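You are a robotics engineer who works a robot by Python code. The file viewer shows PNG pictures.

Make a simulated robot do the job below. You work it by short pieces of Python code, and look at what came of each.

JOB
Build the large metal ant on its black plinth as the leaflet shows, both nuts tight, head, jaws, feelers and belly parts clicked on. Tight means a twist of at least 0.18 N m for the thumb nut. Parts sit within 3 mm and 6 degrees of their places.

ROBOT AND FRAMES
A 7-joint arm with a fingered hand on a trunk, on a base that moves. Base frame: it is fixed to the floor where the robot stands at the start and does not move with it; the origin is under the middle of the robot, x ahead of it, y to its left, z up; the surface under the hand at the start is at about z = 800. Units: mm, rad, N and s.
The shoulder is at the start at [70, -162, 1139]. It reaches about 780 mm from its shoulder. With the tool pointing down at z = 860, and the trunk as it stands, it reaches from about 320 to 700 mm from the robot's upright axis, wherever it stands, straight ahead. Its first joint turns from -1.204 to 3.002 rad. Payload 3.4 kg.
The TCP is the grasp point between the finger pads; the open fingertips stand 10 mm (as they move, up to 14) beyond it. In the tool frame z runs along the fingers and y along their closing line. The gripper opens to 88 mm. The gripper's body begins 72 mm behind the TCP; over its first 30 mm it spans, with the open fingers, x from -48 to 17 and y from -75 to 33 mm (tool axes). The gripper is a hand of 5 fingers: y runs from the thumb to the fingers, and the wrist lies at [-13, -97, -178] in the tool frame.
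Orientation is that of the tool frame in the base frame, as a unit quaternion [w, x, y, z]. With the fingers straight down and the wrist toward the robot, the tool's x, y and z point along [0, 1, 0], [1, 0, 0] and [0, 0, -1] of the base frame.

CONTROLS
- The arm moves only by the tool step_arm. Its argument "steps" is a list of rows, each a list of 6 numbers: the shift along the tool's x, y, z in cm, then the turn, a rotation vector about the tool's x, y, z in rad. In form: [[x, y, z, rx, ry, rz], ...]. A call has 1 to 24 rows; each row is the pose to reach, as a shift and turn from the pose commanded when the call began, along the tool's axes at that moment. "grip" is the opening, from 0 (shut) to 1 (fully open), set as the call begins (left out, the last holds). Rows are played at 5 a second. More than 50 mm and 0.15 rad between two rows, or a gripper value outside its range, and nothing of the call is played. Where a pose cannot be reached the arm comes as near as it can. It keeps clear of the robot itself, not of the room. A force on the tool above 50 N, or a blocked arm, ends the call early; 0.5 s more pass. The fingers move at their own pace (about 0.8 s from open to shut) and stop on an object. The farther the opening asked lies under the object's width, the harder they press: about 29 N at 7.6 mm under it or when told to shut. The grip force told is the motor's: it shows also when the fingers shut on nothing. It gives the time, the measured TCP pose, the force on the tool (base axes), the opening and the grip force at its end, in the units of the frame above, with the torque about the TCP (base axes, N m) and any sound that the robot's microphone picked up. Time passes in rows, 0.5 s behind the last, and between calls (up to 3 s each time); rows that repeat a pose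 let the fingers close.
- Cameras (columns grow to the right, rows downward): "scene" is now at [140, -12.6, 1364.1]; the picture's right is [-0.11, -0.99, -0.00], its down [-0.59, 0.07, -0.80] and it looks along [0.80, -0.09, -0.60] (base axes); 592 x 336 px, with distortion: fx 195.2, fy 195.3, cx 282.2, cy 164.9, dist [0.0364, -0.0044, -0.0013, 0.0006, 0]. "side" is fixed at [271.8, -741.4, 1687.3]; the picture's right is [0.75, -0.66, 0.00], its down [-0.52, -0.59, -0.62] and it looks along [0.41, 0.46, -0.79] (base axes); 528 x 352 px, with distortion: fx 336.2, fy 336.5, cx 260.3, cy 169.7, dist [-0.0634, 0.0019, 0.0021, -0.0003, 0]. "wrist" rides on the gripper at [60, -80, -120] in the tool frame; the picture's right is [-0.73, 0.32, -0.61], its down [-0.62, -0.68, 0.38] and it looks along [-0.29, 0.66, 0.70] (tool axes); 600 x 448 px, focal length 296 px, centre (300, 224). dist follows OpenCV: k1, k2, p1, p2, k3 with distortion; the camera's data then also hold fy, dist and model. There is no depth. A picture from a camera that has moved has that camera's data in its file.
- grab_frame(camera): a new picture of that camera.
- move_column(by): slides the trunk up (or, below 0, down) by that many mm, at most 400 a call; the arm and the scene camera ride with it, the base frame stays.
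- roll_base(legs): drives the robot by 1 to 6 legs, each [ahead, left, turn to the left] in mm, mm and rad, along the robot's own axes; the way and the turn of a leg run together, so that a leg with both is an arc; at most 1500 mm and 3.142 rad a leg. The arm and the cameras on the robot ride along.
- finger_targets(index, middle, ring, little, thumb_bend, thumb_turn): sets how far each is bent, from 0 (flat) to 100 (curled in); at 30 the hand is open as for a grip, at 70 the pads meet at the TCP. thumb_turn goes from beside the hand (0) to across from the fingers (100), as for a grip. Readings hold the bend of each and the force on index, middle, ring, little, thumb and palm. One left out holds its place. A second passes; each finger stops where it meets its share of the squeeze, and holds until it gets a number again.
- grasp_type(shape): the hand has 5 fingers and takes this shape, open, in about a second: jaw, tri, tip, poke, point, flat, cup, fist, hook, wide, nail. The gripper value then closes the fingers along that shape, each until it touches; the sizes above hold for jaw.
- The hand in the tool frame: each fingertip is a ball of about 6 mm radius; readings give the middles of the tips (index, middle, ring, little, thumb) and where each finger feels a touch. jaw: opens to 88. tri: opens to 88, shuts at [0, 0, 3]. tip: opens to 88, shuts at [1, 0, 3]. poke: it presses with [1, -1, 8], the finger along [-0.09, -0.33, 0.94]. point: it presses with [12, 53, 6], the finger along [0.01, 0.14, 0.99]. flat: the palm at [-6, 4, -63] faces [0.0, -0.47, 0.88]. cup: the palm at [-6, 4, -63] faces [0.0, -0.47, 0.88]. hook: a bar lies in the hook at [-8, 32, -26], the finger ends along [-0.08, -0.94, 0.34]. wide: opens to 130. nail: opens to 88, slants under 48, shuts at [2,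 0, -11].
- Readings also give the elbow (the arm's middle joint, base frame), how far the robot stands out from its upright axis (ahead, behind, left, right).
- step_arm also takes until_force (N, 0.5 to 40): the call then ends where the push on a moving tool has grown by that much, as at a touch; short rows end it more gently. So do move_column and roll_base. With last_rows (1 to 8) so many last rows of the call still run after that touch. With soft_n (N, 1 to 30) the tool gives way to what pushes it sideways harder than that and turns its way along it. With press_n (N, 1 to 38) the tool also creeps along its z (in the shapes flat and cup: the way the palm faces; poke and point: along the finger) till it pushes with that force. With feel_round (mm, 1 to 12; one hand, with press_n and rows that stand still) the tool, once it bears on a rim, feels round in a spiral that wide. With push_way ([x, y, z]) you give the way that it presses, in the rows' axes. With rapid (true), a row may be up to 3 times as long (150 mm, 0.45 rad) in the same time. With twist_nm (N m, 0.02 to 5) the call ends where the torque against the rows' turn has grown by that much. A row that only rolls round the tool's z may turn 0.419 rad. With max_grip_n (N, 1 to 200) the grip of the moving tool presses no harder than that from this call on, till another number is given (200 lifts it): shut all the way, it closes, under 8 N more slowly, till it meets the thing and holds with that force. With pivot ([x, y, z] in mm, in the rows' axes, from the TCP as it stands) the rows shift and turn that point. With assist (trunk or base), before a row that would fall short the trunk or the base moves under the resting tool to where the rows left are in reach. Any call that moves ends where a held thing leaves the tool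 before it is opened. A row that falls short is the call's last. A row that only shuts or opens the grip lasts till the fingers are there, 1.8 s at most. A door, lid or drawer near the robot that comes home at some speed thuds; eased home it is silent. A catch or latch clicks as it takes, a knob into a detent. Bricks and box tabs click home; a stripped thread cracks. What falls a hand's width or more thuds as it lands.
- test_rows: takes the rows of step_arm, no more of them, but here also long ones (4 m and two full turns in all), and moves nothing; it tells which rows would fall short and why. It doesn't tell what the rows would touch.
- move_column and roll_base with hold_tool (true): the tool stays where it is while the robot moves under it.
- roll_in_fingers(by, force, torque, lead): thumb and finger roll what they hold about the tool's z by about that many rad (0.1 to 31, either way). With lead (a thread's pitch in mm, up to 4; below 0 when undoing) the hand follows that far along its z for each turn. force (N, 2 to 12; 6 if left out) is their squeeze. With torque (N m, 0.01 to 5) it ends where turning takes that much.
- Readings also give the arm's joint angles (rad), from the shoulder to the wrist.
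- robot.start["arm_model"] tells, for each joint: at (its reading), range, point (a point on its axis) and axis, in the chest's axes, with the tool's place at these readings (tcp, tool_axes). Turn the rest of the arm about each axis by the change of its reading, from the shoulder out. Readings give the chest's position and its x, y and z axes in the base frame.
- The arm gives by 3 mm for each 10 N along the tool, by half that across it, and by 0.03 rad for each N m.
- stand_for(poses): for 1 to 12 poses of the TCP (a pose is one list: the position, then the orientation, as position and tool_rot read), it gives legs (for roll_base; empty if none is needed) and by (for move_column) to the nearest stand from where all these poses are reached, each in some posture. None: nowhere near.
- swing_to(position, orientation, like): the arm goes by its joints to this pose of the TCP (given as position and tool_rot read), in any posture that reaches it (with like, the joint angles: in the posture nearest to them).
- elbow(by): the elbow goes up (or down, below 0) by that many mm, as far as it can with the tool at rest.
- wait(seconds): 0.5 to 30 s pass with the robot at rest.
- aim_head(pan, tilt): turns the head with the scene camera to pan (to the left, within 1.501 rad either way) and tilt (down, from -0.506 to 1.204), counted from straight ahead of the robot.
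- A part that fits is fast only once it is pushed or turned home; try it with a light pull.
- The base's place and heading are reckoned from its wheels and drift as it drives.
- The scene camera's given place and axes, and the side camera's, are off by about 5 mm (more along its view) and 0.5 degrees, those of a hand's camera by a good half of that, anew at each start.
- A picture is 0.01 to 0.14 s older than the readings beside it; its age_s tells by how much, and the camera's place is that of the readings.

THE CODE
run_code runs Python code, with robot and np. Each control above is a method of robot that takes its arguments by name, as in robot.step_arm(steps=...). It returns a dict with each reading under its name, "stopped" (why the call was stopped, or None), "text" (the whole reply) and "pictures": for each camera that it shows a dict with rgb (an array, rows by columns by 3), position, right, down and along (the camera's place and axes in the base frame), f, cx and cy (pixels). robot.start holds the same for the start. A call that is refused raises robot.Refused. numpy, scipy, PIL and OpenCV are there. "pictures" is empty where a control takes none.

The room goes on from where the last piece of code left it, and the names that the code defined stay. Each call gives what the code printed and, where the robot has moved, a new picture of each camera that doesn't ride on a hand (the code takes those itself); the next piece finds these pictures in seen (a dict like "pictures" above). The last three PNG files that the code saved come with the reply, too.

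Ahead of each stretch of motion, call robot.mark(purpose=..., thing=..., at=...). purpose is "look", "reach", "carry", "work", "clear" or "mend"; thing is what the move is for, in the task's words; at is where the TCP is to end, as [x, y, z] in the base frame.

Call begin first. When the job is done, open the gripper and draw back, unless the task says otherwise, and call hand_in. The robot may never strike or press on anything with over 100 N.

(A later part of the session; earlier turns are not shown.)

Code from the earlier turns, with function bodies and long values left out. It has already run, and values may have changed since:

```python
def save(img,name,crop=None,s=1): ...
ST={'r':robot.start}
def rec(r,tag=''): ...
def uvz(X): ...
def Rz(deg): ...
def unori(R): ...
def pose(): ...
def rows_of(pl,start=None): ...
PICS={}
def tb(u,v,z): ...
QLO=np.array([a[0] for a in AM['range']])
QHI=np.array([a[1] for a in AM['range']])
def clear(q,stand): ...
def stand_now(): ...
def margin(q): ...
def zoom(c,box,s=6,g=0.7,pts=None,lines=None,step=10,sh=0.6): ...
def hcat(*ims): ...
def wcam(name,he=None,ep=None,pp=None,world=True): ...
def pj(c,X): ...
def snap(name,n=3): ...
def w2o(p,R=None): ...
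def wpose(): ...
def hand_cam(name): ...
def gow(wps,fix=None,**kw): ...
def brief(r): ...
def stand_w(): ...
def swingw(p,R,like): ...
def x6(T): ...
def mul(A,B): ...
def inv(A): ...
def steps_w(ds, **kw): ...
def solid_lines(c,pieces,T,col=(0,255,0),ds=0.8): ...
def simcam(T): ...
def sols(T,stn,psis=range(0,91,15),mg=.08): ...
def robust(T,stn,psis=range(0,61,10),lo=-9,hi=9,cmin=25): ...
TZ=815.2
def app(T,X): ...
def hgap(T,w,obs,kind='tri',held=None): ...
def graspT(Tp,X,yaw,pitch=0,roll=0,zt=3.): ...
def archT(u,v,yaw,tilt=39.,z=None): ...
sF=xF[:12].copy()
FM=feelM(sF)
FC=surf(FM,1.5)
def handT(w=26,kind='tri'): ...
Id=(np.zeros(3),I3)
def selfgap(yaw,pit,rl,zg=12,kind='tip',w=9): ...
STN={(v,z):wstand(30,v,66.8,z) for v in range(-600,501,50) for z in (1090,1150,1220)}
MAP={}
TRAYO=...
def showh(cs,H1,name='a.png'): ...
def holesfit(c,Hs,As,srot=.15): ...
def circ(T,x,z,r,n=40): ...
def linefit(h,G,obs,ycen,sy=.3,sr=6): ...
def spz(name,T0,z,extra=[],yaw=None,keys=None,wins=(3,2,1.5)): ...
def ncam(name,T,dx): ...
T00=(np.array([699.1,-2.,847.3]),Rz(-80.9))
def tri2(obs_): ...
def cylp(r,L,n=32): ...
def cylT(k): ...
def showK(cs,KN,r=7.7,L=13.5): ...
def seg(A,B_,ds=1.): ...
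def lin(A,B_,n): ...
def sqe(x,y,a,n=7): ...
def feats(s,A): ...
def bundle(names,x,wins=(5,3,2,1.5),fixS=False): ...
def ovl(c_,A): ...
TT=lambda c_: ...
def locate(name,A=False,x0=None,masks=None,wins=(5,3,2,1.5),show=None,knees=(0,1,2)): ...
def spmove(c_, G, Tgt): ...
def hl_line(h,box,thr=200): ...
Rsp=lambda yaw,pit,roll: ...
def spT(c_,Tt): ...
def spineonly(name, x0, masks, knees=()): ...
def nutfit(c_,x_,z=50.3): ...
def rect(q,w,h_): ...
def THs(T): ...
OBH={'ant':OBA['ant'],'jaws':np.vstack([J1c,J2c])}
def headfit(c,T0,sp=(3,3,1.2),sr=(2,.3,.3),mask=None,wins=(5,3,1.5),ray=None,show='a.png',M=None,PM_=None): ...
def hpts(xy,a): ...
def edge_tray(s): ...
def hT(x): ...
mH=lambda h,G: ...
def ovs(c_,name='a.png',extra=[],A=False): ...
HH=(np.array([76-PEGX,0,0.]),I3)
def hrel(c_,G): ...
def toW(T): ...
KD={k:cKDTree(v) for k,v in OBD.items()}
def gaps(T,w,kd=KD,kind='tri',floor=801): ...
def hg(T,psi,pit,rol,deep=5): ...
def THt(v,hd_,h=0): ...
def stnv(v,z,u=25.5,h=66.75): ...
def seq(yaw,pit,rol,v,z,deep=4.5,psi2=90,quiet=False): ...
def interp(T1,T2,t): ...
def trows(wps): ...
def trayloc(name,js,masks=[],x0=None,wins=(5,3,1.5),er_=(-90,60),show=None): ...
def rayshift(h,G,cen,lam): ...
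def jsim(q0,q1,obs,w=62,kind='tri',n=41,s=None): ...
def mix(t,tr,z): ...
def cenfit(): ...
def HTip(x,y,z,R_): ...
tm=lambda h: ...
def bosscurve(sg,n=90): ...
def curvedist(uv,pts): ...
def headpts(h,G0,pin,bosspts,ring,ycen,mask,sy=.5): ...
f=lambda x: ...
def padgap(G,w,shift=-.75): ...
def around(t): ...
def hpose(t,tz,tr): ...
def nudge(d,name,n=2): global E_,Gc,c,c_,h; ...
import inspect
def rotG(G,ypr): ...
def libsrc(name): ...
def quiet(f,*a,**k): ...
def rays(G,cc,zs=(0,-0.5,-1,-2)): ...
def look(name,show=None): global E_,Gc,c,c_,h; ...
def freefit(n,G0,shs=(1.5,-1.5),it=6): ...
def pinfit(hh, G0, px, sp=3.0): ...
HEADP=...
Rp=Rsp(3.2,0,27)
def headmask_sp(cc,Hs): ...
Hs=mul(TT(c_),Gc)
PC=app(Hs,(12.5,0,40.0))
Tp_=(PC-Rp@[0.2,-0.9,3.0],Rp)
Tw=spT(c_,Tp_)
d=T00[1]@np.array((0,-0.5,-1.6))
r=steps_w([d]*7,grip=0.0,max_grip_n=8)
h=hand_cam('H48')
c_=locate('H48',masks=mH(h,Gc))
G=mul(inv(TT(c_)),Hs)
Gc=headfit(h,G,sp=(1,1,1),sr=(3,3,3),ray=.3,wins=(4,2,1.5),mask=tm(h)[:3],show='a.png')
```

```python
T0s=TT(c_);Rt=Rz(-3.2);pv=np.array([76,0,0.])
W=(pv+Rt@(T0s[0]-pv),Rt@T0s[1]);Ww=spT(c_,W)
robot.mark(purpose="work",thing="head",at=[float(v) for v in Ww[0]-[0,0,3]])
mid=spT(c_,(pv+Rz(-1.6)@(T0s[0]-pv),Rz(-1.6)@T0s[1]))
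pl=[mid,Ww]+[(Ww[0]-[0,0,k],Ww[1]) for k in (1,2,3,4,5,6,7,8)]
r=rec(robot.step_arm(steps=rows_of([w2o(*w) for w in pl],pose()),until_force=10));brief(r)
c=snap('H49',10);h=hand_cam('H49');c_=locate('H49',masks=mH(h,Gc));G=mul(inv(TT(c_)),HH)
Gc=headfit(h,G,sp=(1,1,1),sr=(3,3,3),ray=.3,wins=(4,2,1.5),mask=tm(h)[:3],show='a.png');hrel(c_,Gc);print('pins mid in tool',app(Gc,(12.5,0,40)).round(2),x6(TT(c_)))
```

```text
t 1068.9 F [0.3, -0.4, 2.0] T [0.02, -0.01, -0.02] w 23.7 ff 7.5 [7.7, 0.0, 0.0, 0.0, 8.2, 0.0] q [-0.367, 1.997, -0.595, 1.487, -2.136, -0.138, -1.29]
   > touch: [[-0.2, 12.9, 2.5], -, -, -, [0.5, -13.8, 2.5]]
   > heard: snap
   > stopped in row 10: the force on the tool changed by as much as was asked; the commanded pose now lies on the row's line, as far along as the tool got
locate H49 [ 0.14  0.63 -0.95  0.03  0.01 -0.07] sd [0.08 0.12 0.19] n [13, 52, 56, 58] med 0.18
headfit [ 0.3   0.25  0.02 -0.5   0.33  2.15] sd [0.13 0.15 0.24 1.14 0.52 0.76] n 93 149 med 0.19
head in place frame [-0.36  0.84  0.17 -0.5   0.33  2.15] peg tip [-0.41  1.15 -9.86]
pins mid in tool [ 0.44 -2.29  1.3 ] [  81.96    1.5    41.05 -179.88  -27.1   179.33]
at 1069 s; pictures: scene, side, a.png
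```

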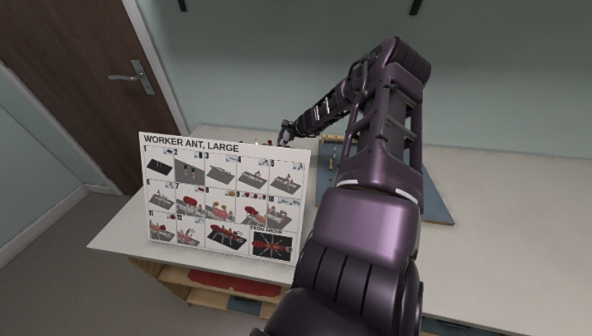

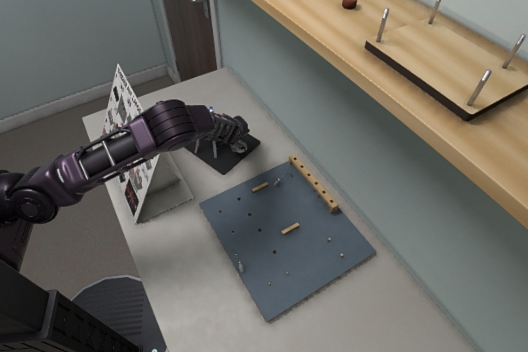

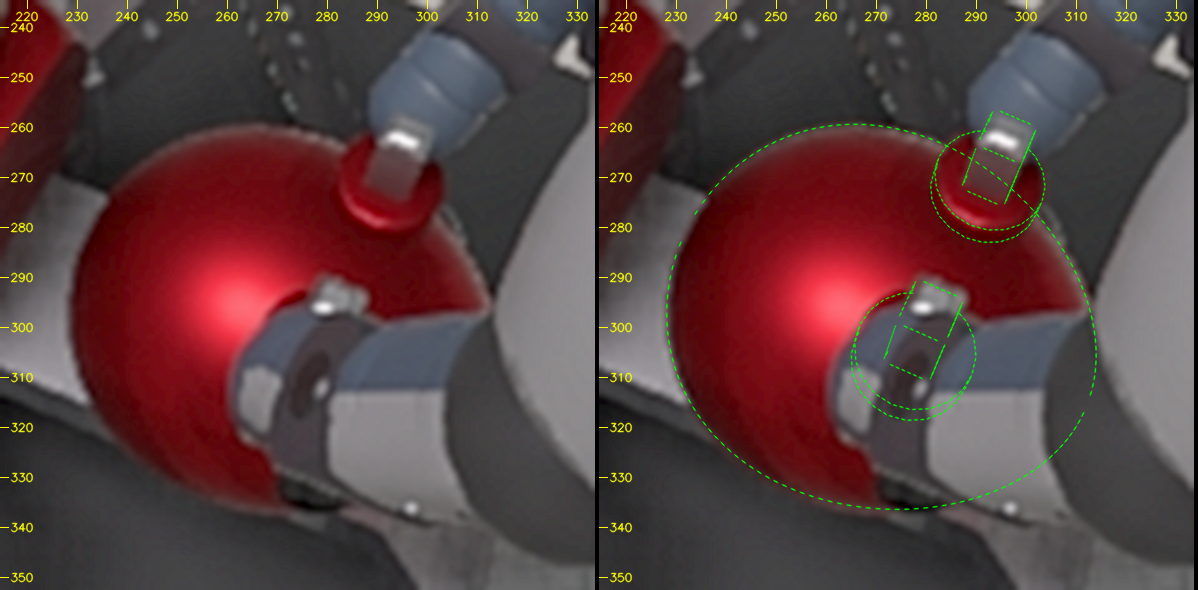

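```python
r=steps_w([[0,0,k] for k in (1,2,3,4,4,4)],until_force=6)
c=snap('H50',10);h=hand_cam('H50');c_=locate('H50',masks=mH(h,Gc));G=mul(inv(TT(c_)),HH)
Gc=headfit(h,G,sp=(1,1,1),sr=(3,3,3),ray=.3,wins=(4,2,1.5),mask=tm(h)[:3],show='a.png');hrel(c_,Gc);print('pins mid in tool',app(Gc,(12.5,0,40)).round(2),x6(TT(c_)))
```

```text
t 1070.2 F [-1.1, 2.4, 1.0] T [-0.01, -0.02, 0.0] w 23.6 ff 7.8 [6.4, 0.0, 0.0, 0.0, 7.2, 0.1] q [-0.36, 2.005, -0.606, 1.492, -2.135, -0.141, -1.286]
   > mean force: [-0.66, 1.56, 0.09]
   > touch: [[-0.3, 12.7, 3.2], -, -, -, [-0.4, -13.9, 1.4]]
   moved [1.49 0.54 0.2 ] world [714.39 -82.11 889.5 ] [ 8.85  0.44 27.02] clear 73
locate H50 [ 0.75 -1.    0.15  0.04 -0.01  0.06] sd [0.08 0.11 0.17] n [15, 51, 57, 58] med 0.16
headfit [ 0.28  0.28  0.03 -0.97  0.05  1.84] sd [0.13 0.15 0.25 1.43 0.61 0.87] n 91 148 med 0.23
head in place frame [-0.27  0.86  0.12 -0.97  0.05  1.84] peg tip [-0.27  1.05 -9.88]
pins mid in tool [ 0.25 -2.1   2.64] [  82.27    1.43   42.35 -179.95  -27.01  179.46]
at 1070 s; pictures: scene, side, a.png
```

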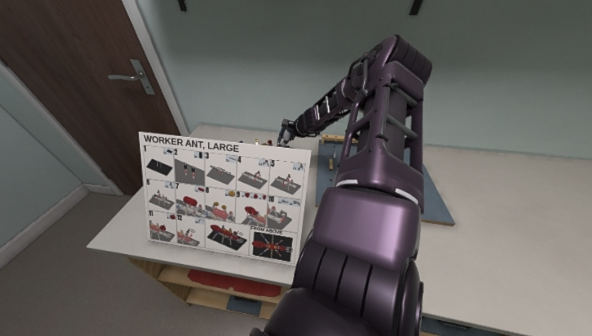

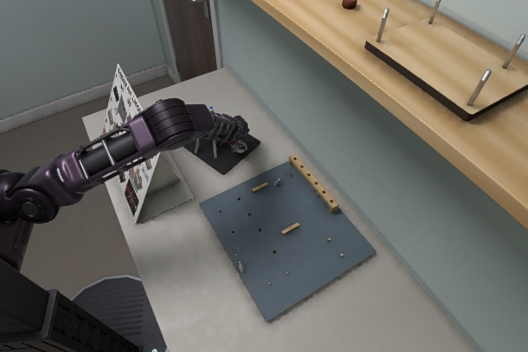

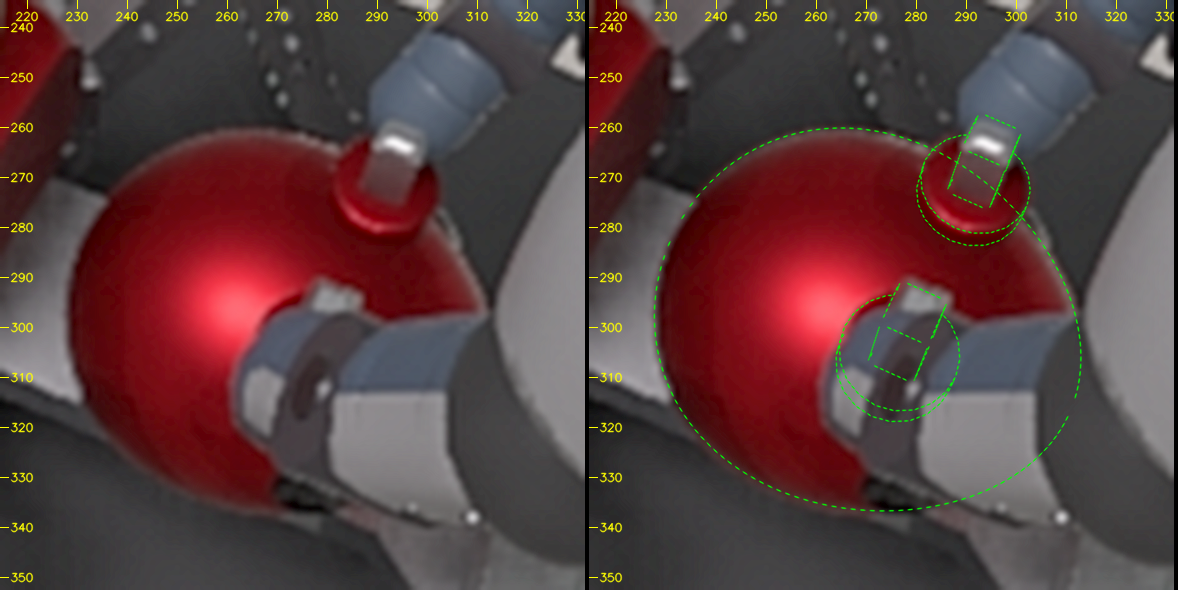

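```python
r=steps_w([[0,0,k] for k in (1,2,3,4,4,4)],until_force=4.5)
c=snap('H51',10);h=hand_cam('H51');c_=locate('H51',masks=mH(h,Gc));G=mul(inv(TT(c_)),HH)
Gc=headfit(h,G,sp=(1,1,1),sr=(3,3,3),ray=.3,wins=(4,2,1.5),mask=tm(h)[:3],show=None);hrel(c_,Gc);print('pins mid in tool',app(Gc,(12.5,0,40)).round(2),x6(TT(c_)))
```

```text
t 1071.9 F [1.0, -0.4, 2.3] T [-0.03, 0.02, 0.0] w 20.9 ff 7.9 [5.5, 0.0, 0.0, 0.1, 6.8, 0.1] q [-0.361, 2.032, -0.623, 1.492, -2.128, -0.164, -1.271]
   > mean force: [0.13, -0.67, 2.81]
   > touch: [[-2.9, 12.6, 8.0], -, -, -, [-3.3, -14.0, 7.9]]
   moved [-0.16 -1.7   6.6 ] world [714.23 -83.82 896.1 ] [ 8.98  0.57 27.09] clear 76
locate H51 [ 0.7  -0.48  0.9  -0.02 -0.02 -0.05] sd [0.09 0.11 0.17] n [19, 53, 60, 56] med 0.17
headfit [ 0.32  0.27 -0.06 -0.76  0.19  0.95] sd [0.13 0.14 0.25 0.49 0.42 0.57] n 95 139 med 0.29
head in place frame [-0.3   0.59  0.23 -0.76  0.19  0.95] peg tip [-0.33  0.66 -9.8 ]
pins mid in tool [-1.69 -1.86  9.81] [  83.88    1.53   49.7  -179.89  -27.07  179.39]
at 1072 s; pictures: scene, side
```

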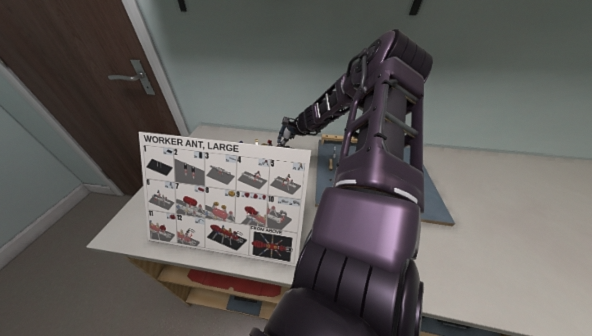

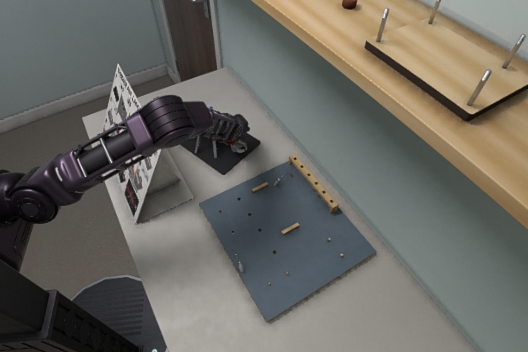

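```python
Hs=mul(TT(c_),Gc)
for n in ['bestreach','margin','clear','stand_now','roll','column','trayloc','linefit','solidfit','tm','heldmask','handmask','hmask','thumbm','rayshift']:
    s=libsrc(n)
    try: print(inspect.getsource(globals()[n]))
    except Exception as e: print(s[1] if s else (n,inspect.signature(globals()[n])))
print(type(STN),len(STN),type(MAP),len(MAP));print(type(FM),type(sF),type(FC));print(FM if not hasattr(FM,'shape') else FM.shape);print(np.shape(sF),np.shape(FC))
```

```text
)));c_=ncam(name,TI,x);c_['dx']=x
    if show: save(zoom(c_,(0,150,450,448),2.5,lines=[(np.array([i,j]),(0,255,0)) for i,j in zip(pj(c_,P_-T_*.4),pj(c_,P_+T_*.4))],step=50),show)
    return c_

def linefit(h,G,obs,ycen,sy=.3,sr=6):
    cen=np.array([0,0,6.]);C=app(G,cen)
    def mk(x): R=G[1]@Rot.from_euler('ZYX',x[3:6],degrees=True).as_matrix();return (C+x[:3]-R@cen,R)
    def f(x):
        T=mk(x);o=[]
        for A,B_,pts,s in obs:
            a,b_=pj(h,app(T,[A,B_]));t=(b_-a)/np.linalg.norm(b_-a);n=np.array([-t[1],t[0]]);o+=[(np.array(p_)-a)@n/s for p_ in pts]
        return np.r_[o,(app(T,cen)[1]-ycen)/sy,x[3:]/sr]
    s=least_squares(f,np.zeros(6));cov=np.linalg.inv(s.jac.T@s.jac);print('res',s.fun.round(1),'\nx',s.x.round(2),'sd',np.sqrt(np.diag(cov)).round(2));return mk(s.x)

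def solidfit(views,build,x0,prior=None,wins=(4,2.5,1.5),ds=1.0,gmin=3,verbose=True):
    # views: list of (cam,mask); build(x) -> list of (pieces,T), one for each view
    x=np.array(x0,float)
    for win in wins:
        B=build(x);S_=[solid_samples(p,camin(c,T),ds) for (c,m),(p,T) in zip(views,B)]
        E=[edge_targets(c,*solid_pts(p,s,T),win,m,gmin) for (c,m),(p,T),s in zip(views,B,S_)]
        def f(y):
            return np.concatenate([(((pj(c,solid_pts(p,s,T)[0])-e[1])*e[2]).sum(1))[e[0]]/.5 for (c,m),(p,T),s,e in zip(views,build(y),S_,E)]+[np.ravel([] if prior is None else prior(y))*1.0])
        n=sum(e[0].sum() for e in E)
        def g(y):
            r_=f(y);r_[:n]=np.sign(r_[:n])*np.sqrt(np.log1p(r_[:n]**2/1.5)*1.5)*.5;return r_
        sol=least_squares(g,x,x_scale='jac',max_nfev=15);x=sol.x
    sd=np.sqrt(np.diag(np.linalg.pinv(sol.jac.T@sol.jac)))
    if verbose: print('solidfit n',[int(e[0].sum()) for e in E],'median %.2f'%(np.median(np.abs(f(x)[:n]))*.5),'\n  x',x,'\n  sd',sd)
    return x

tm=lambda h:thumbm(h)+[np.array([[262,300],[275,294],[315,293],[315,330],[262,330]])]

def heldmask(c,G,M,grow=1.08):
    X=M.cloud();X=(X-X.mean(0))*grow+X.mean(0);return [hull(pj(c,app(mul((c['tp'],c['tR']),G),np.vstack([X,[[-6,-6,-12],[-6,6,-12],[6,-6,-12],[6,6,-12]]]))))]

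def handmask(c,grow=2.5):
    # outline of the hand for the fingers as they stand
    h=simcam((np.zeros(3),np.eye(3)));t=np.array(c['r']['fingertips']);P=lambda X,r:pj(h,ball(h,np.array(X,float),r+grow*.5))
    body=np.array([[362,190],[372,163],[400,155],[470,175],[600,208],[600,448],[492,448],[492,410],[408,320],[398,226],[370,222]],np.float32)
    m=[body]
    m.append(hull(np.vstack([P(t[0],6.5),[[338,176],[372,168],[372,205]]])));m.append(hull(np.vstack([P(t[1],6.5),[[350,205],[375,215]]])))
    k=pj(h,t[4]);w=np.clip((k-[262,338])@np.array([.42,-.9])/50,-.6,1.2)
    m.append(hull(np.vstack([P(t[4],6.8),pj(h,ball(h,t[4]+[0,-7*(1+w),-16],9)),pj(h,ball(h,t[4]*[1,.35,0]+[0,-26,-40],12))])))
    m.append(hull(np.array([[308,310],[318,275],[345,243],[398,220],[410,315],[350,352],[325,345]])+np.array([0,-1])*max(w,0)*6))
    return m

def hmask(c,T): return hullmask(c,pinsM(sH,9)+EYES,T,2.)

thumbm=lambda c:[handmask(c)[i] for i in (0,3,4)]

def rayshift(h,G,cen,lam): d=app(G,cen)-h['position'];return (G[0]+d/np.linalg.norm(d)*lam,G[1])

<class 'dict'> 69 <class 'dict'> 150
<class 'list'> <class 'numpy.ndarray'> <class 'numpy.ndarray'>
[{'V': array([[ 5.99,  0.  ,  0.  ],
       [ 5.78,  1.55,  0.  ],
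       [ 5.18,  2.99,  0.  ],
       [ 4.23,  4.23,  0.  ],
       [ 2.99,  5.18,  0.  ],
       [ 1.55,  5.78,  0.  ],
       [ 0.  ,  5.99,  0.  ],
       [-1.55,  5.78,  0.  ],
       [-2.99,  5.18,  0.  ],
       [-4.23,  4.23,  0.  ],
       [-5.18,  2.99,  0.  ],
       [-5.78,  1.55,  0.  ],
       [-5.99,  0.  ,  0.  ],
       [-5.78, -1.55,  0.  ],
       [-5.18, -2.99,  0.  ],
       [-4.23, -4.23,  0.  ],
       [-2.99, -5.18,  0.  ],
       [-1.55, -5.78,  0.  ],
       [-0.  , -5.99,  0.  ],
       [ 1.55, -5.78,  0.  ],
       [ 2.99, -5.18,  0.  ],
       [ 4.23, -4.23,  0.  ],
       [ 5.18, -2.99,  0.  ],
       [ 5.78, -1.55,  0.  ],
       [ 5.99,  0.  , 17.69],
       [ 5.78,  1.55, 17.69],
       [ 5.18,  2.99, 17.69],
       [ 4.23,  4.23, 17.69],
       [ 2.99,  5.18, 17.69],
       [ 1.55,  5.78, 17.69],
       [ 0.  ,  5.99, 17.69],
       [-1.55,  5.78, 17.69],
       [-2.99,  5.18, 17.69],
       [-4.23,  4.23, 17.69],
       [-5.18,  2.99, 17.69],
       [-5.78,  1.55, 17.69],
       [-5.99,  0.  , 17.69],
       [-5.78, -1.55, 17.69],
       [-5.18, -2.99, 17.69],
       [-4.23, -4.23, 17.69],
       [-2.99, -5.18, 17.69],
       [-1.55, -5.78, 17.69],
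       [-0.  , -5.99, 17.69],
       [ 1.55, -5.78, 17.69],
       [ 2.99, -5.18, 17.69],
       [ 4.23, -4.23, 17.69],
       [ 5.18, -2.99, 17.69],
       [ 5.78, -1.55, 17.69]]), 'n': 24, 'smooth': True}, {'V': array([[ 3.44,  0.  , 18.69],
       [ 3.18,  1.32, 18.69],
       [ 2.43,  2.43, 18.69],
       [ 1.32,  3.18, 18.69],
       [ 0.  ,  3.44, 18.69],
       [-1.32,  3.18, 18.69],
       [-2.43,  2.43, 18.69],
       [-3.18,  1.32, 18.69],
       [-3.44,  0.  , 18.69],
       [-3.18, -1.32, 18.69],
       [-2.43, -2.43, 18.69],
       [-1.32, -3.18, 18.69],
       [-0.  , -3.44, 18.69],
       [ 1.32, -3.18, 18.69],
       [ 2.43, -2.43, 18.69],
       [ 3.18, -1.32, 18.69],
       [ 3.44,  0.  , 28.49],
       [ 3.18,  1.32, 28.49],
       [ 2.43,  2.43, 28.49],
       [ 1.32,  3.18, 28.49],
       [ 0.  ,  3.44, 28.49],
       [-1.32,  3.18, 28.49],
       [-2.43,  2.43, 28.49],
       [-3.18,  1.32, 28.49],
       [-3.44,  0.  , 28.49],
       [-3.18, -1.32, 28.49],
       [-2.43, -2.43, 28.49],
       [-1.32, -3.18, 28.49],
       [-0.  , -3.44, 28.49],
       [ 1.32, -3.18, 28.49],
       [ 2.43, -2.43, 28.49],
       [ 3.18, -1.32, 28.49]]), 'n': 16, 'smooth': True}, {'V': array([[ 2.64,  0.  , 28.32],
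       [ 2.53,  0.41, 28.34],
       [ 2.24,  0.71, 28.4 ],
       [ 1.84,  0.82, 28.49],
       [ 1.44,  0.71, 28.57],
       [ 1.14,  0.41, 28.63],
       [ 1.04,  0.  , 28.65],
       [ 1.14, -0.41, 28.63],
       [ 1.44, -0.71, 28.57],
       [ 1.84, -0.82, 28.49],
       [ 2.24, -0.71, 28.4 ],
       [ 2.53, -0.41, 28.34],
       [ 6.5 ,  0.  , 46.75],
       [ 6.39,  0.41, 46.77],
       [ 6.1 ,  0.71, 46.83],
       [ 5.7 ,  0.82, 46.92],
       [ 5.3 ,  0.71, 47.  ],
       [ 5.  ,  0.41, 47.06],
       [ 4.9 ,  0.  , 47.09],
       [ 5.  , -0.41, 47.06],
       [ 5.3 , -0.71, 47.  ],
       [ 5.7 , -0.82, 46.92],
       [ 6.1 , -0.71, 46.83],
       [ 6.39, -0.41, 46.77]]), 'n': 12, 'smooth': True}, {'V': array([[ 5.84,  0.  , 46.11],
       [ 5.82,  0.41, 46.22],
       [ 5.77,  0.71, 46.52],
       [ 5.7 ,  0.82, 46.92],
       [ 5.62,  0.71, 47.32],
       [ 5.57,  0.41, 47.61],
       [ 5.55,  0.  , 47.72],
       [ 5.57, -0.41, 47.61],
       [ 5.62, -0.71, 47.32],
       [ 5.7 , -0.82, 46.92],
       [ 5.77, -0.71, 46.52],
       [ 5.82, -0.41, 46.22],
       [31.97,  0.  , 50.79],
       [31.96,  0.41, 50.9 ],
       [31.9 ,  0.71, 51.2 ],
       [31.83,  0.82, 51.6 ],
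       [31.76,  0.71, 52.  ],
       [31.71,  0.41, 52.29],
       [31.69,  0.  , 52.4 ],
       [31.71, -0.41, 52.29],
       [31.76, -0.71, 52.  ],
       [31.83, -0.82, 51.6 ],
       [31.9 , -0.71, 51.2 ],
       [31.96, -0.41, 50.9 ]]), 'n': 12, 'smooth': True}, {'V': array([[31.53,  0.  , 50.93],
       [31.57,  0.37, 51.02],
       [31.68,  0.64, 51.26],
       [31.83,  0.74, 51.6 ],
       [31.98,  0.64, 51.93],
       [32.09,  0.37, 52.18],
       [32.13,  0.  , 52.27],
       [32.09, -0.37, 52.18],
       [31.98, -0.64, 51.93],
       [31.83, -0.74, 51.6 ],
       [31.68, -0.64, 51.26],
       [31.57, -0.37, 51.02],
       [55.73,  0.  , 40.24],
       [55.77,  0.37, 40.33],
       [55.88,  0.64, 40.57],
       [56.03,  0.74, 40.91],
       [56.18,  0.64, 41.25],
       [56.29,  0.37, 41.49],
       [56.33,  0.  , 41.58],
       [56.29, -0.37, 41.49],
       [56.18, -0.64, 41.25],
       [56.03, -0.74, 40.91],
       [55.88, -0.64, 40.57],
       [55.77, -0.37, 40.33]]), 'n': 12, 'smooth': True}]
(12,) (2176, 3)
at 1072 s; pictures: none, as the robot has not moved
```

```python
print(list(STN)[:80]);print(list(MAP.items())[:3]);print(sF)
F1=archT(759.6,-162.15,-10.5,38.7,819.2);F2=archT(540,-355,79.5,38.7,819.2)
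ims=[]
for n in ['H14','H15','J29']:
    cc=wcam(n);u_=pj(cc,app(F1,(20,0,25)));print(n,u_,np.linalg.norm(cc['position']-F1[0]));ims.append(zoom(cc,(u_[0]-55,u_[1]-55,u_[0]+55,u_[1]+55),4))
save(hcat(*ims),'a.png')
```

```text
[(-600, 1090), (-600, 1150), (-600, 1220), (-550, 1090), (-550, 1150), (-550, 1220), (-500, 1090), (-500, 1150), (-500, 1220), (-450, 1090), (-450, 1150), (-450, 1220), (-400, 1090), (-400, 1150), (-400, 1220), (-350, 1090), (-350, 1150), (-350, 1220), (-300, 1090), (-300, 1150), (-300, 1220), (-250, 1090), (-250, 1150), (-250, 1220), (-200, 1090), (-200, 1150), (-200, 1220), (-150, 1090), (-150, 1150), (-150, 1220), (-100, 1090), (-100, 1150), (-100, 1220), (-50, 1090), (-50, 1150), (-50, 1220), (0, 1090), (0, 1150), (0, 1220), (50, 1090), (50, 1150), (50, 1220), (100, 1090), (100, 1150), (100, 1220), (150, 1090), (150, 1150), (150, 1220), (200, 1090), (200, 1150), (200, 1220), (250, 1090), (250, 1150), (250, 1220), (300, 1090), (300, 1150), (300, 1220), (350, 1090), (350, 1150), (350, 1220), (400, 1090), (400, 1150), (400, 1220), (450, 1090), (450, 1150), (450, 1220), (500, 1090), (500, 1150), (500, 1220)]
[(('P', -180, -70), (1.0658573478020705, -200, 1220)), (('P', -180, -60), (1.0587351218706802, -200, 1220)), (('P', -180, -50), (1.0970242798107088, -200, 1220))]
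[ 5.99 17.69  3.44 28.49  1.84  5.7  46.92 31.83 51.6  56.03 40.91  0.82]
H14 [160.85 123.69] 245.348803296738
H15 [ 32.38 114.84] 205.2800337246177
J29 [174.57 134.3 ] 317.5793389819524
at 1072 s; pictures: a.png
```

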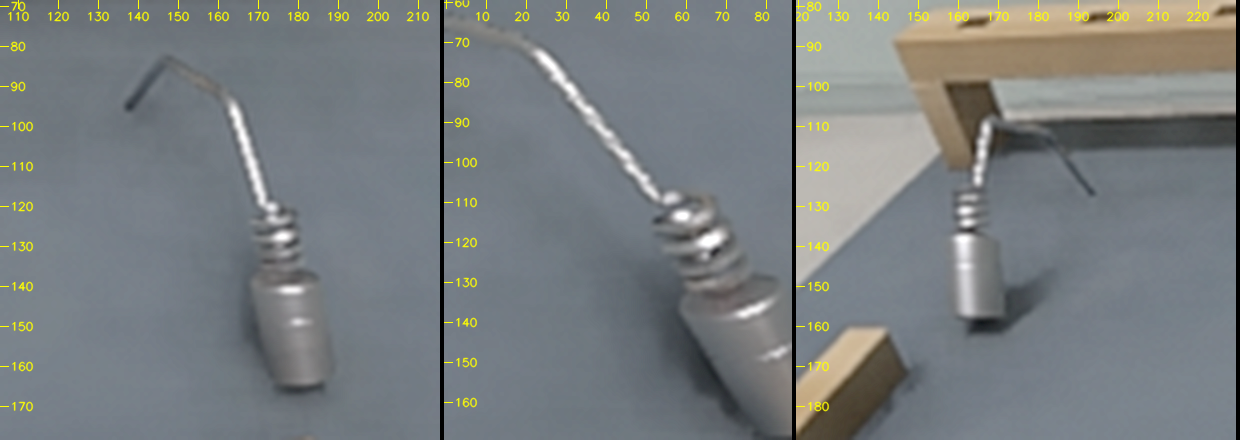

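```python
ks=sorted(set(k[0] for k in MAP));print(ks)
for t in ks:
    print(t)
    ys=sorted(set(k[1] for k in MAP if k[0]==t));rs=sorted(set(k[2] for k in MAP if k[0]==t))
    for y in ys: print(y,[(r_,round(MAP[t,y,r_][0],2),MAP[t,y,r_][1],MAP[t,y,r_][2]) for r_ in rs if (t,y,r_) in MAP and MAP[t,y,r_][0]>0])
```

```text
['P']
P
-180 [(-70, 1.07, -200, 1220), (-60, 1.06, -200, 1220), (-50, 1.1, -200, 1220), (-20, 0.77, -100, 1220)]
-160 [(-70, 0.92, -200, 1150), (-60, 1.02, -200, 1150), (-50, 0.92, -200, 1150)]
-140 [(-70, 0.48, -200, 1090)]
-120 []
-100 []
-80 [(30, 0.06, 300, 1150), (40, 0.13, 300, 1150), (50, 0.03, 300, 1220)]
-60 [(10, 0.14, 200, 1150), (20, 0.33, 300, 1150), (30, 0.48, 400, 1150), (40, 0.56, 400, 1150), (50, 0.54, 400, 1150), (60, 0.46, 400, 1150), (70, 0.14, 300, 1150)]
-40 [(0, 0.25, 300, 1150), (10, 0.49, 300, 1150), (20, 0.69, 400, 1150), (30, 0.66, 400, 1150), (40, 0.65, 400, 1150), (50, 0.57, 300, 1150)]
-20 [(10, 0.75, 300, 1220), (20, 0.73, 300, 1220), (30, 0.69, 300, 1220), (40, 0.61, 300, 1220)]
0 [(30, 0.51, 100, 1220)]
20 []
40 [(-60, 0.46, 400, 1150), (-50, 0.64, 400, 1150), (-40, 0.72, 400, 1150), (60, 0.21, -100, 1150), (70, 0.4, -100, 1220)]
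60 [(-70, 0.49, 400, 1150), (-60, 0.66, 400, 1150), (-50, 0.69, 400, 1150), (-40, 0.7, 300, 1220)]
80 [(-60, 0.46, 300, 1220), (-50, 0.64, 300, 1220), (-40, 0.73, 300, 1220), (50, 0.99, -200, 1220)]
100 [(-40, 0.66, 200, 1220), (50, 0.75, -100, 1150), (60, 0.6, -100, 1090), (70, 0.52, -200, 1150)]
120 [(10, 0.86, 0, 1220), (20, 0.71, 0, 1150), (30, 0.61, -100, 1090), (40, 0.41, -100, 1150)]
140 [(-40, 0.75, 0, 1220), (-10, 0.9, -200, 1220), (0, 0.87, 0, 1220), (10, 0.67, -100, 1220)]
160 [(-70, 0.73, -200, 1220), (-60, 0.81, -200, 1220), (-50, 0.89, -200, 1220), (-10, 0.81, -100, 1150)]
at 1072 s; pictures: none, as the robot has not moved
```

```python
print([k for k in PICS if k.startswith('J')][-12:],list(TRAYO) if isinstance(TRAYO,dict) else TRAYO.shape)
hj=None
for n in PICS:
    r_=PICS[n].get('r')
    if r_ and r_.get('shape')=='tip' and 5<r_['gripper_width']<11: hj=n
print(hj);hh=hand_cam(hj)
ims=[]
for yaw,rl in [(-45,40),(-55,25),(55,-45)]:
    G=inv(graspT(Id,(0,0,14),yaw,0,rl));L=solid_lines(hh,FM,G,ds=.6)
    ims.append(zoom(hh,(200,160,370,340),2.5,lines=L,step=20))
save(hcat(*ims),'a.png')
HEADW=app(mul(T00,HH),HEADP);OBF=dict(ant=OBH['ant'],head=HEADW)
def PLC(side,dz=0): return mul(T00,(np.array([81.1,11.*side,33.2+dz]),np.eye(3)))
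other=lambda side:app(PLC(side),FC)
stn=stand_now()
for yaw in (-60,-50,-40):
  for rl in (15,25,35):
    Tg=graspT(F1,(0,0,14),yaw,0,rl);S,lab=handT(20,'tip');X=app(Tg,S[:,:3]);fl=(X[:,2]-S[:,3]-TZ)
    Tp1=graspT(PLC(1),(0,0,14),yaw,0,rl);Tp2=graspT(PLC(-1),(0,0,14),yaw,0,rl)
    print(yaw,rl,'self %.1f'%selfgap(yaw,0,rl,14,w=20),'tray %.1f'%fl.min(),lab[fl.argmin()],'pick',np.round(robust(Tg,stn,psis=range(0,91,15))[0],2),np.round(unori(Tg[1])),'far',hgap(Tp1,18,OBF,'tip'),'near',hgap(Tp2,18,dict(OBF,f=other(1)),'tip'))
```

```text
['J39', 'J40', 'J41', 'J42', 'J43', 'J44', 'J45', 'J46', 'J47', 'J48', 'J49', 'J50'] ['head', 'f1', 'f2', 'rails', 'posts']
J49
-60 15 self 6.6 tray 2.8 index pick 0 [-76. -18. -20.] far {'ant': (20.2, 'thumb'), 'head': (2.6, 'index')} near {'ant': (24.9, 'thumb'), 'head': (1.6, 'thumb'), 'f': (-1.9, 'thumb')}
-60 25 self 6.6 tray 2.8 index pick 0 [-76. -18. -10.] far {'ant': (15.8, 'little'), 'head': (2.7, 'index')} near {'ant': (21.7, 'thumb'), 'head': (1.7, 'thumb'), 'f': (-1.8, 'thumb')}
-60 35 self 6.6 tray 2.9 index pick 0.19 [-76. -18.   0.] far {'ant': (7.0, 'little'), 'head': (2.7, 'index')} near {'ant': (16.0, 'little'), 'head': (1.8, 'thumb'), 'f': (-1.7, 'thumb')}
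-50 15 self 6.6 tray 1.4 index pick 0 [-67. -24. -17.] far {'ant': (19.7, 'thumb'), 'head': (5.0, 'index')} near {'ant': (21.8, 'thumb'), 'head': (4.1, 'thumb'), 'f': (0.9, 'thumb')}
-50 25 self 6.6 tray 1.4 index pick 0 [-67. -24.  -7.] far {'ant': (18.5, 'little'), 'head': (5.1, 'index')} near {'ant': (19.0, 'thumb'), 'head': (4.2, 'thumb'), 'f': (1.0, 'thumb')}
-50 35 self 6.6 tray 1.5 index pick 0.41 [-67. -24.   3.] far {'ant': (11.3, 'little'), 'head': (4.9, 'index')} near {'ant': (15.5, 'thumb'), 'head': (4.3, 'thumb'), 'f': (1.1, 'thumb')}
-40 15 self 6.6 tray 0.2 index pick 0 [-58. -29. -12.] far {'ant': (19.9, 'thumb'), 'head': (5.6, 'thumb')} near {'ant': (19.4, 'thumb'), 'head': (5.6, 'thumb'), 'f': (3.6, 'thumb')}
-40 25 self 6.6 tray 0.2 index pick 0 [-58. -29.  -2.] far {'ant': (19.8, 'thumb'), 'head': (5.6, 'thumb')} near {'ant': (17.1, 'thumb'), 'head': (5.6, 'thumb'), 'f': (3.8, 'thumb')}
-40 35 self 6.6 tray 0.3 index pick 0.42 [-58. -29.   8.] far {'ant': (15.7, 'little'), 'head': (5.5, 'thumb')} near {'ant': (14.5, 'thumb'), 'head': (5.5, 'thumb'), 'f': (3.9, 'thumb')}
at 1072 s; pictures: a.png
```

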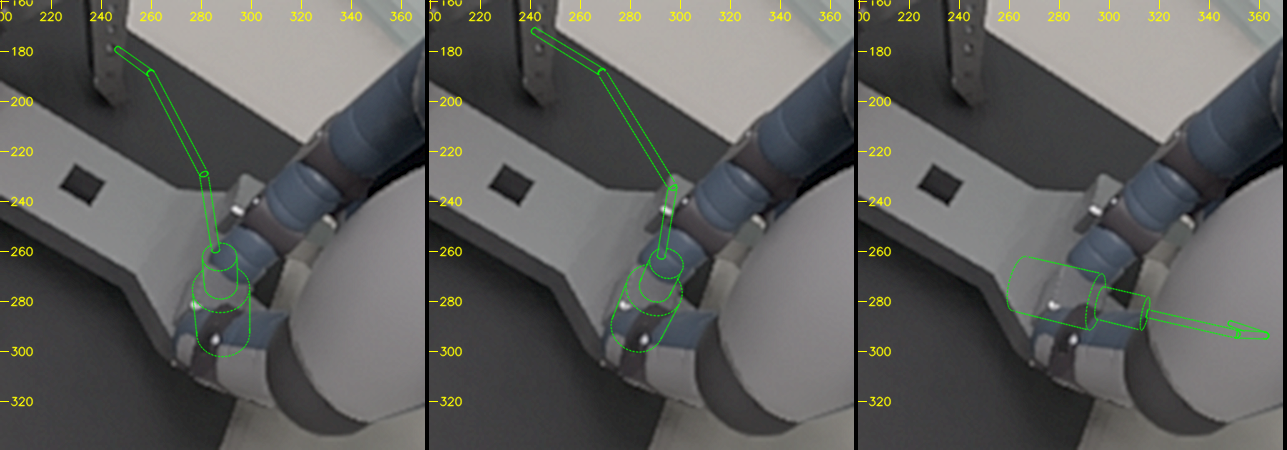

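```python
print(QLO,QHI,stand_w(),np.array(ST['r']['joint angles']))
for yaw,rl in [(-50,38),(-50,45)]:
    Tg=graspT(F1,(0,0,14.5),yaw,0,rl);Tp1=graspT(PLC(1),(0,0,14.5),yaw,0,rl)
    print('pick',yaw,rl,np.round(unori(Tg[1])),uvz(Tg[0]).round(),hgap(Tg,18,TRAYO,'tip'))
    for ps,q in sols(Tg,stn,range(0,91,15),mg=0.03):
        if q[1]>1 and q[0]<1.5: print('  ',ps,q.round(2),round(margin(q),2),round(clear(q,stn)))
    print('place',np.round(unori(Tp1[1])),hgap(Tp1,18,OBF,'tip'))
    for v in (200,250,300,350,400,450):
        for z in (1090,1150,1220):
            m,ps,q=robust(Tp1,STN[v,z],psis=range(0,91,15),cmin=22)
            if m>0.25: print('  ',v,z,round(m,2),ps,q.round(2),round(clear(q,STN[v,z])))
```

```text
[-1.15 -0.4  -2.57  0.03 -2.86 -1.41 -3.  ] [2.97 2.57 2.57 2.51 2.86 1.41 3.  ] [  25.49 -116.58   66.75 1123.7 ] [-0.36  2.03 -0.62  1.49 -2.13 -0.16 -1.27]
pick -50 38 [-67. -24.   6.] [ 769. -163.  833.] {'head': (91.7, 'little'), 'f1': (2.4, 'thumb'), 'f2': (219.8, 'little'), 'rails': (14.4, 'thumb'), 'posts': (222.9, 'little')}
   0 [-0.94  1.96 -0.59  0.86 -0.19  0.72 -2.05] 0.21 67
   15 [-0.79  1.87 -0.5   0.86  2.6  -0.77  1.25] 0.27 80
   15 [-0.79  1.87 -0.5   0.86 -0.55  0.77 -1.89] 0.36 80
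   30 [-0.61  1.78 -0.42  0.86  2.28 -0.84  1.38] 0.54 91
   30 [-0.61  1.78 -0.42  0.86 -0.87  0.84 -1.77] 0.54 91
   45 [-0.35  1.69 -0.44  0.86  1.99 -0.94  1.46] 0.47 99
   45 [-0.35  1.69 -0.44  0.86 -1.15  0.94 -1.68] 0.47 99
   60 [ 0.58  1.61 -1.13  0.86  1.74 -1.06  1.5 ] 0.36 105
   60 [ 0.58  1.61 -1.13  0.86 -1.41  1.06 -1.64] 0.36 105
   75 [-0.81  1.48  0.51  0.86  1.5  -1.17  1.5 ] 0.24 108
   75 [-0.81  1.48  0.51  0.86 -1.64  1.17 -1.64] 0.24 108
   90 [-0.47  1.39  0.41  0.86  1.27 -1.29  1.48] 0.12 107
   90 [-0.47  1.39  0.41  0.86 -1.87  1.29 -1.66] 0.12 107
place [-131.    0.   38.] {'ant': (9.8, 'little'), 'head': (5.0, 'index')}
   200 1090 0.34 0 [-0.62  2.22 -0.84  1.43 -1.2   0.97  0.09] 61
   200 1150 0.33 0 [-0.82  2.11 -0.68  1.36 -1.26  0.94  0.19] 73
   250 1090 0.4 0 [-0.49  2.16 -0.99  1.42 -1.27  0.91  0.05] 60
   250 1150 0.47 0 [-0.68  2.04 -0.83  1.35 -1.33  0.88  0.16] 73
   250 1220 0.26 15 [-0.89  1.79 -0.42  1.19 -1.59  1.03  0.24] 76
   300 1090 0.46 0 [-0.36  2.1  -1.16  1.37 -1.31  0.85 -0.01] 58
   300 1150 0.58 0 [-0.52  1.96 -1.02  1.3  -1.38  0.83  0.1 ] 69
   300 1220 0.44 15 [-0.54  1.71 -0.78  1.14 -1.64  0.98  0.17] 71
   350 1090 0.52 0 [-0.2   2.04 -1.34  1.29 -1.33  0.8  -0.09] 53
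   350 1150 0.63 0 [-0.31  1.89 -1.24  1.21 -1.4   0.78  0.01] 64
   350 1220 0.49 15 [ 0.2   1.66 -1.52  1.05 -1.66  0.92  0.07] 63
   400 1090 0.58 0 [-0.02  1.98 -1.55  1.17 -1.31  0.75 -0.22] 43
   400 1150 0.68 0 [-0.03  1.83 -1.54  1.09 -1.38  0.74 -0.12] 56
   400 1220 0.6 0 [-0.16  1.62 -1.41  0.9  -1.41  0.73 -0.08] 59
   450 1090 0.65 0 [ 0.23  1.92 -1.81  0.99 -1.24  0.72 -0.39] 28
   450 1150 0.57 0 [ 0.41  1.77 -1.99  0.89 -1.3   0.7  -0.31] 38
pick -50 45 [-67. -24.  13.] [ 769. -163.  833.] {'head': (86.9, 'little'), 'f1': (2.4, 'thumb'), 'f2': (209.7, 'edge'), 'rails': (14.4, 'thumb'), 'posts': (216.1, 'little')}
   0 [-0.79  1.98 -0.74  1.03 -0.13  0.53 -2.04] 0.36 83
   15 [-0.57  1.89 -0.71  1.03  2.58 -0.58  1.35] 0.28 98
   15 [-0.57  1.89 -0.71  1.03 -0.56  0.58 -1.79] 0.59 98
   30 [-0.27  1.8  -0.77  1.03  2.22 -0.67  1.52] 0.65 111
   30 [-0.27  1.8  -0.77  1.03 -0.93  0.67 -1.62] 0.73 111
   45 [ 0.22  1.72 -1.01  1.03  1.92 -0.79  1.62] 0.62 120
   45 [ 0.22  1.72 -1.01  1.03 -1.22  0.79 -1.52] 0.62 120
   60 [ 1.08  1.69 -1.63  1.03  1.67 -0.93  1.66] 0.48 126
   60 [ 1.08  1.69 -1.63  1.03 -1.47  0.93 -1.48] 0.48 126
   90 [-0.82  1.33  0.75  1.03  1.24 -1.2   1.63] 0.21 128
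   90 [-0.82  1.33  0.75  1.03 -1.9   1.2  -1.52] 0.21 128
place [-131.    0.   45.] {'ant': (6.4, 'little'), 'head': (4.7, 'index')}
   200 1090 0.34 0 [-0.65  2.22 -0.81  1.5  -1.36  0.98  0.32] 52
   200 1150 0.29 0 [-0.86  2.12 -0.63  1.41 -1.41  0.96  0.41] 64
   250 1090 0.4 0 [-0.52  2.16 -0.97  1.49 -1.44  0.92  0.3 ] 51
   250 1150 0.43 0 [-0.73  2.04 -0.79  1.41 -1.5   0.91  0.4 ] 63
   300 1090 0.46 0 [-0.38  2.1  -1.14  1.45 -1.5   0.86  0.26] 49
   300 1150 0.56 0 [-0.56  1.96 -0.98  1.36 -1.57  0.85  0.36] 60
   300 1220 0.4 15 [-0.64  1.7  -0.68  1.2  -1.8   1.01  0.39] 61
   350 1090 0.52 0 [-0.22  2.04 -1.33  1.37 -1.54  0.8   0.19] 45
   350 1150 0.62 0 [-0.34  1.89 -1.22  1.29 -1.61  0.8   0.29] 55
   350 1220 0.47 15 [ 0.21  1.65 -1.55  1.11 -1.84  0.95  0.31] 53
   400 1090 0.58 0 [-0.03  1.99 -1.54  1.26 -1.55  0.74  0.09] 38
   400 1150 0.68 0 [-0.04  1.83 -1.53  1.17 -1.62  0.74  0.19] 47
   400 1220 0.68 0 [-0.25  1.62 -1.32  0.98 -1.64  0.74  0.22] 50
   450 1090 0.63 0 [ 0.21  1.93 -1.8   1.11 -1.5   0.68 -0.05] 25
   450 1150 0.6 0 [ 0.38  1.78 -1.96  1.   -1.57  0.68  0.03] 35
at 1072 s; pictures: none, as the robot has not moved
```

```python
YF,RF,ZF=-50,38,14.5
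Tg=graspT(F1,(0,0,ZF),YF,0,RF);Tpre=(Tg[0]-Tg[1][:,2]*55,Tg[1])
q0=np.array(ST['r']['joint angles']);Tup=(wpose()[0]+[0,0,25],wpose()[1])
qs=[q for ps,q in sols(Tup,stn,range(20,50,5),mg=.03) if q[1]>1];qa=min(qs,key=lambda q:np.abs(q-q0).sum());print(qa.round(2))
OBS=dict(ant=OBH['ant'],head=HEADW,f1=TRAYO['f1'],rails=TRAYO['rails'],posts=TRAYO['posts'])
for ps,q in sols(Tpre,stn,(25,30,35,40),mg=.03):
    if q[1]>1 and q[4]<0 and q[0]<1: print(ps,q.round(2),jsim(qa,q,OBS,w=36,kind='tip'))
cs=simcam(Tpre);print([pj(cs,app(F1,p)).round() for p in [(0,0,0),(0,0,17.7),(5.7,0,47),(56,0,41)]],[pj(cs,tb(639,v,TZ)).round() for v in (-149,-214,-274)])
```

```text
[-0.38  2.1  -0.64  1.47 -2.2  -0.22 -1.13]
25 [-0.4   1.86 -0.7   0.83 -0.7   0.91 -1.9 ] ({'ant': 39.9, 'head': 21.4, 'f1': 33.7, 'rails': 60.4, 'posts': 225.0, 'floor': 48.5}, 85, array([[ 717.,   50.,  921.],
       [ 787.,   -7.,  924.],
       [ 823.,  -76.,  919.],
       [ 826., -138.,  907.],
       [ 806., -176.,  892.],
       [ 776., -185.,  883.]]))
30 [-0.33  1.84 -0.69  0.83 -0.8   0.93 -1.87] ({'ant': 39.9, 'head': 21.7, 'f1': 34.9, 'rails': 60.4, 'posts': 225.0, 'floor': 48.5}, 85, array([[ 717.,   50.,  921.],
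       [ 788.,   -5.,  926.],
       [ 825.,  -74.,  923.],
       [ 829., -135.,  911.],
       [ 808., -175.,  895.],
       [ 776., -185.,  883.]]))
35 [-0.25  1.81 -0.69  0.83 -0.9   0.96 -1.84] ({'ant': 39.9, 'head': 21.9, 'f1': 36.0, 'rails': 60.4, 'posts': 225.0, 'floor': 48.5}, 85, array([[ 717.,   50.,  921.],
       [ 789.,   -4.,  929.],
       [ 827.,  -72.,  928.],
       [ 831., -134.,  915.],
       [ 810., -174.,  897.],
       [ 776., -185.,  883.]]))
40 [-0.15  1.79 -0.7   0.83 -0.99  0.99 -1.81] ({'ant': 39.9, 'head': 21.9, 'f1': 36.9, 'rails': 60.4, 'posts': 225.0, 'floor': 48.5}, 85, array([[ 717.,   50.,  921.],
       [ 790.,   -4.,  932.],
       [ 829.,  -71.,  932.],
       [ 834., -133.,  920.],
       [ 812., -174.,  900.],
       [ 776., -185.,  883.]]))
[array([242., 310.]), array([239., 297.]), array([229., 265.]), array([203., 219.])] [array([290., 480.]), array([363., 423.]), array([417., 380.])]
at 1072 s; pictures: none, as the robot has not moved
```

```python
print(list(KD))
for k,O in list(TRAYO.items())+[(k,t.data) for k,t in KD.items()]:
    a=np.array([uvz(p) for p in O[::max(1,len(O)//300)]]);print(k,a.min(0).round(),a.max(0).round())
```

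```text
['ant', 'jaws', 'plinth', 'tray', 'trayo', 'own']
head [ 617. -174.  815.] [ 660. -123.  858.]
f1 [ 755. -168.  815.] [ 829. -156.  853.]
f2 [ 534. -360.  815.] [ 546. -285.  853.]
rails [ 685. -323.  815.] [ 741. -143.  828.]
posts [ 577. -424.  815.] [ 636. -416.  835.]
ant [577.  -7. 808.] [774. 245. 898.]
jaws [705. -13. 847.] [753.  34. 857.]
plinth [551. -21. 811.] [821. 284. 811.]
tray [ 526. -200.  815.] [ 883. -101.  815.]
trayo [ 534. -424.  815.] [ 830. -143.  853.]
own [692. -73. 802.] [737. -37. 846.]
at 1072 s; pictures: none, as the robot has not moved
```

```python
cc=wcam('J29')
def rayw(cc,u_,v_):
    d=cc['right']*(u_-cc['cx'])/cc['f']+cc['down']*(v_-cc['cy'])/cc['f']+cc['along'];return cc['position'],d/np.linalg.norm(d)
o,d=rayw(cc,158,121);B=o+d*(TZ-o[2])/d[2];print('post base',uvz(B))
for px in [(146,88),(150,82),(147,98),(228,86)]:
    o,d=rayw(cc,*px);t=(uvz(B)[0]-uvz(o)[0])/(uvz(o+d)[0]-uvz(o)[0]);print(px,uvz(o+d*t))
save(zoom(cc,(100,40,400,200),3,step=20),'a.png')
```

```text
post base [ 846.35 -109.99  815.2 ]
(146, 88) [ 846.35 -112.85  853.26]
(150, 82) [ 846.35 -120.6   859.28]
(147, 98) [ 846.35 -108.79  842.46]
(228, 86) [ 846.35 -207.93  851.75]
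at 1072 s; pictures: a.png
```

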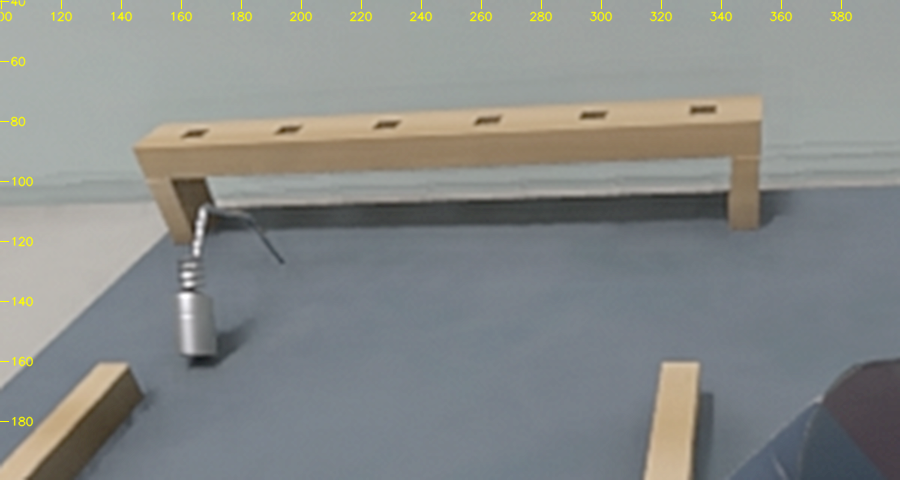

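```python
TRAYO['rack']=np.array([tb(u,v,z) for u in np.arange(844,873,4) for v in np.arange(-372,-105,4) for z in (835,845,855)])
OBS['rack']=TRAYO['rack']
qb=[q for ps,q in sols(Tpre,stn,(30,),mg=.03) if q[1]>1 and q[4]<0 and q[0]<1][0];print(jsim(qa,qb,OBS,w=36,kind='tip')[0])
robot.mark(purpose="clear",thing="head",at=[float(v) for v in Tup[0]])
r=steps_w([[0,0,z] for z in (0.5,5,14,23)],grip=0.40)
robot.mark(purpose="reach",thing="feeler",at=[float(v) for v in Tg[0]])
r=swingw(*Tpre,qb)
c=snap('K1',10)
save(zoom(c,(100,120,480,448),3,lines=solid_lines(c,FM,F1,ds=.8),step=20),'a.png')
```

```text
{'ant': 39.9, 'head': 21.7, 'f1': 34.9, 'rails': 60.4, 'posts': 225.0, 'rack': 31.1, 'floor': 48.5}
t 1073.8 F [-0.2, 0.1, 0.3] T [0.02, -0.02, 0.01] w 35.5 ff 0.1 [0.0, 0.0, 0.0, 0.0, 0.0, 0.1] q [-0.347, 2.107, -0.67, 1.517, -2.112, -0.204, -1.225]
   moved [-0.11  0.2  21.3 ] world [714.13 -83.62 917.4 ] [ 8.9   0.21 27.11] clear 83
t 1075.9 F [-1.0, -0.3, -0.4] T [0.0, 0.0, 0.0] w 35.5 ff 0.1 [0.0, 0.0, 0.0, 0.0, 0.0, 0.0] q [-0.229, 1.869, -0.81, 0.902, -0.789, 0.897, -1.857]
   world [ 728.68 -326.73  884.1 ] [-66.98 -23.93   6.65] psi 29
at 1076 s; pictures: scene, side, a.png
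```

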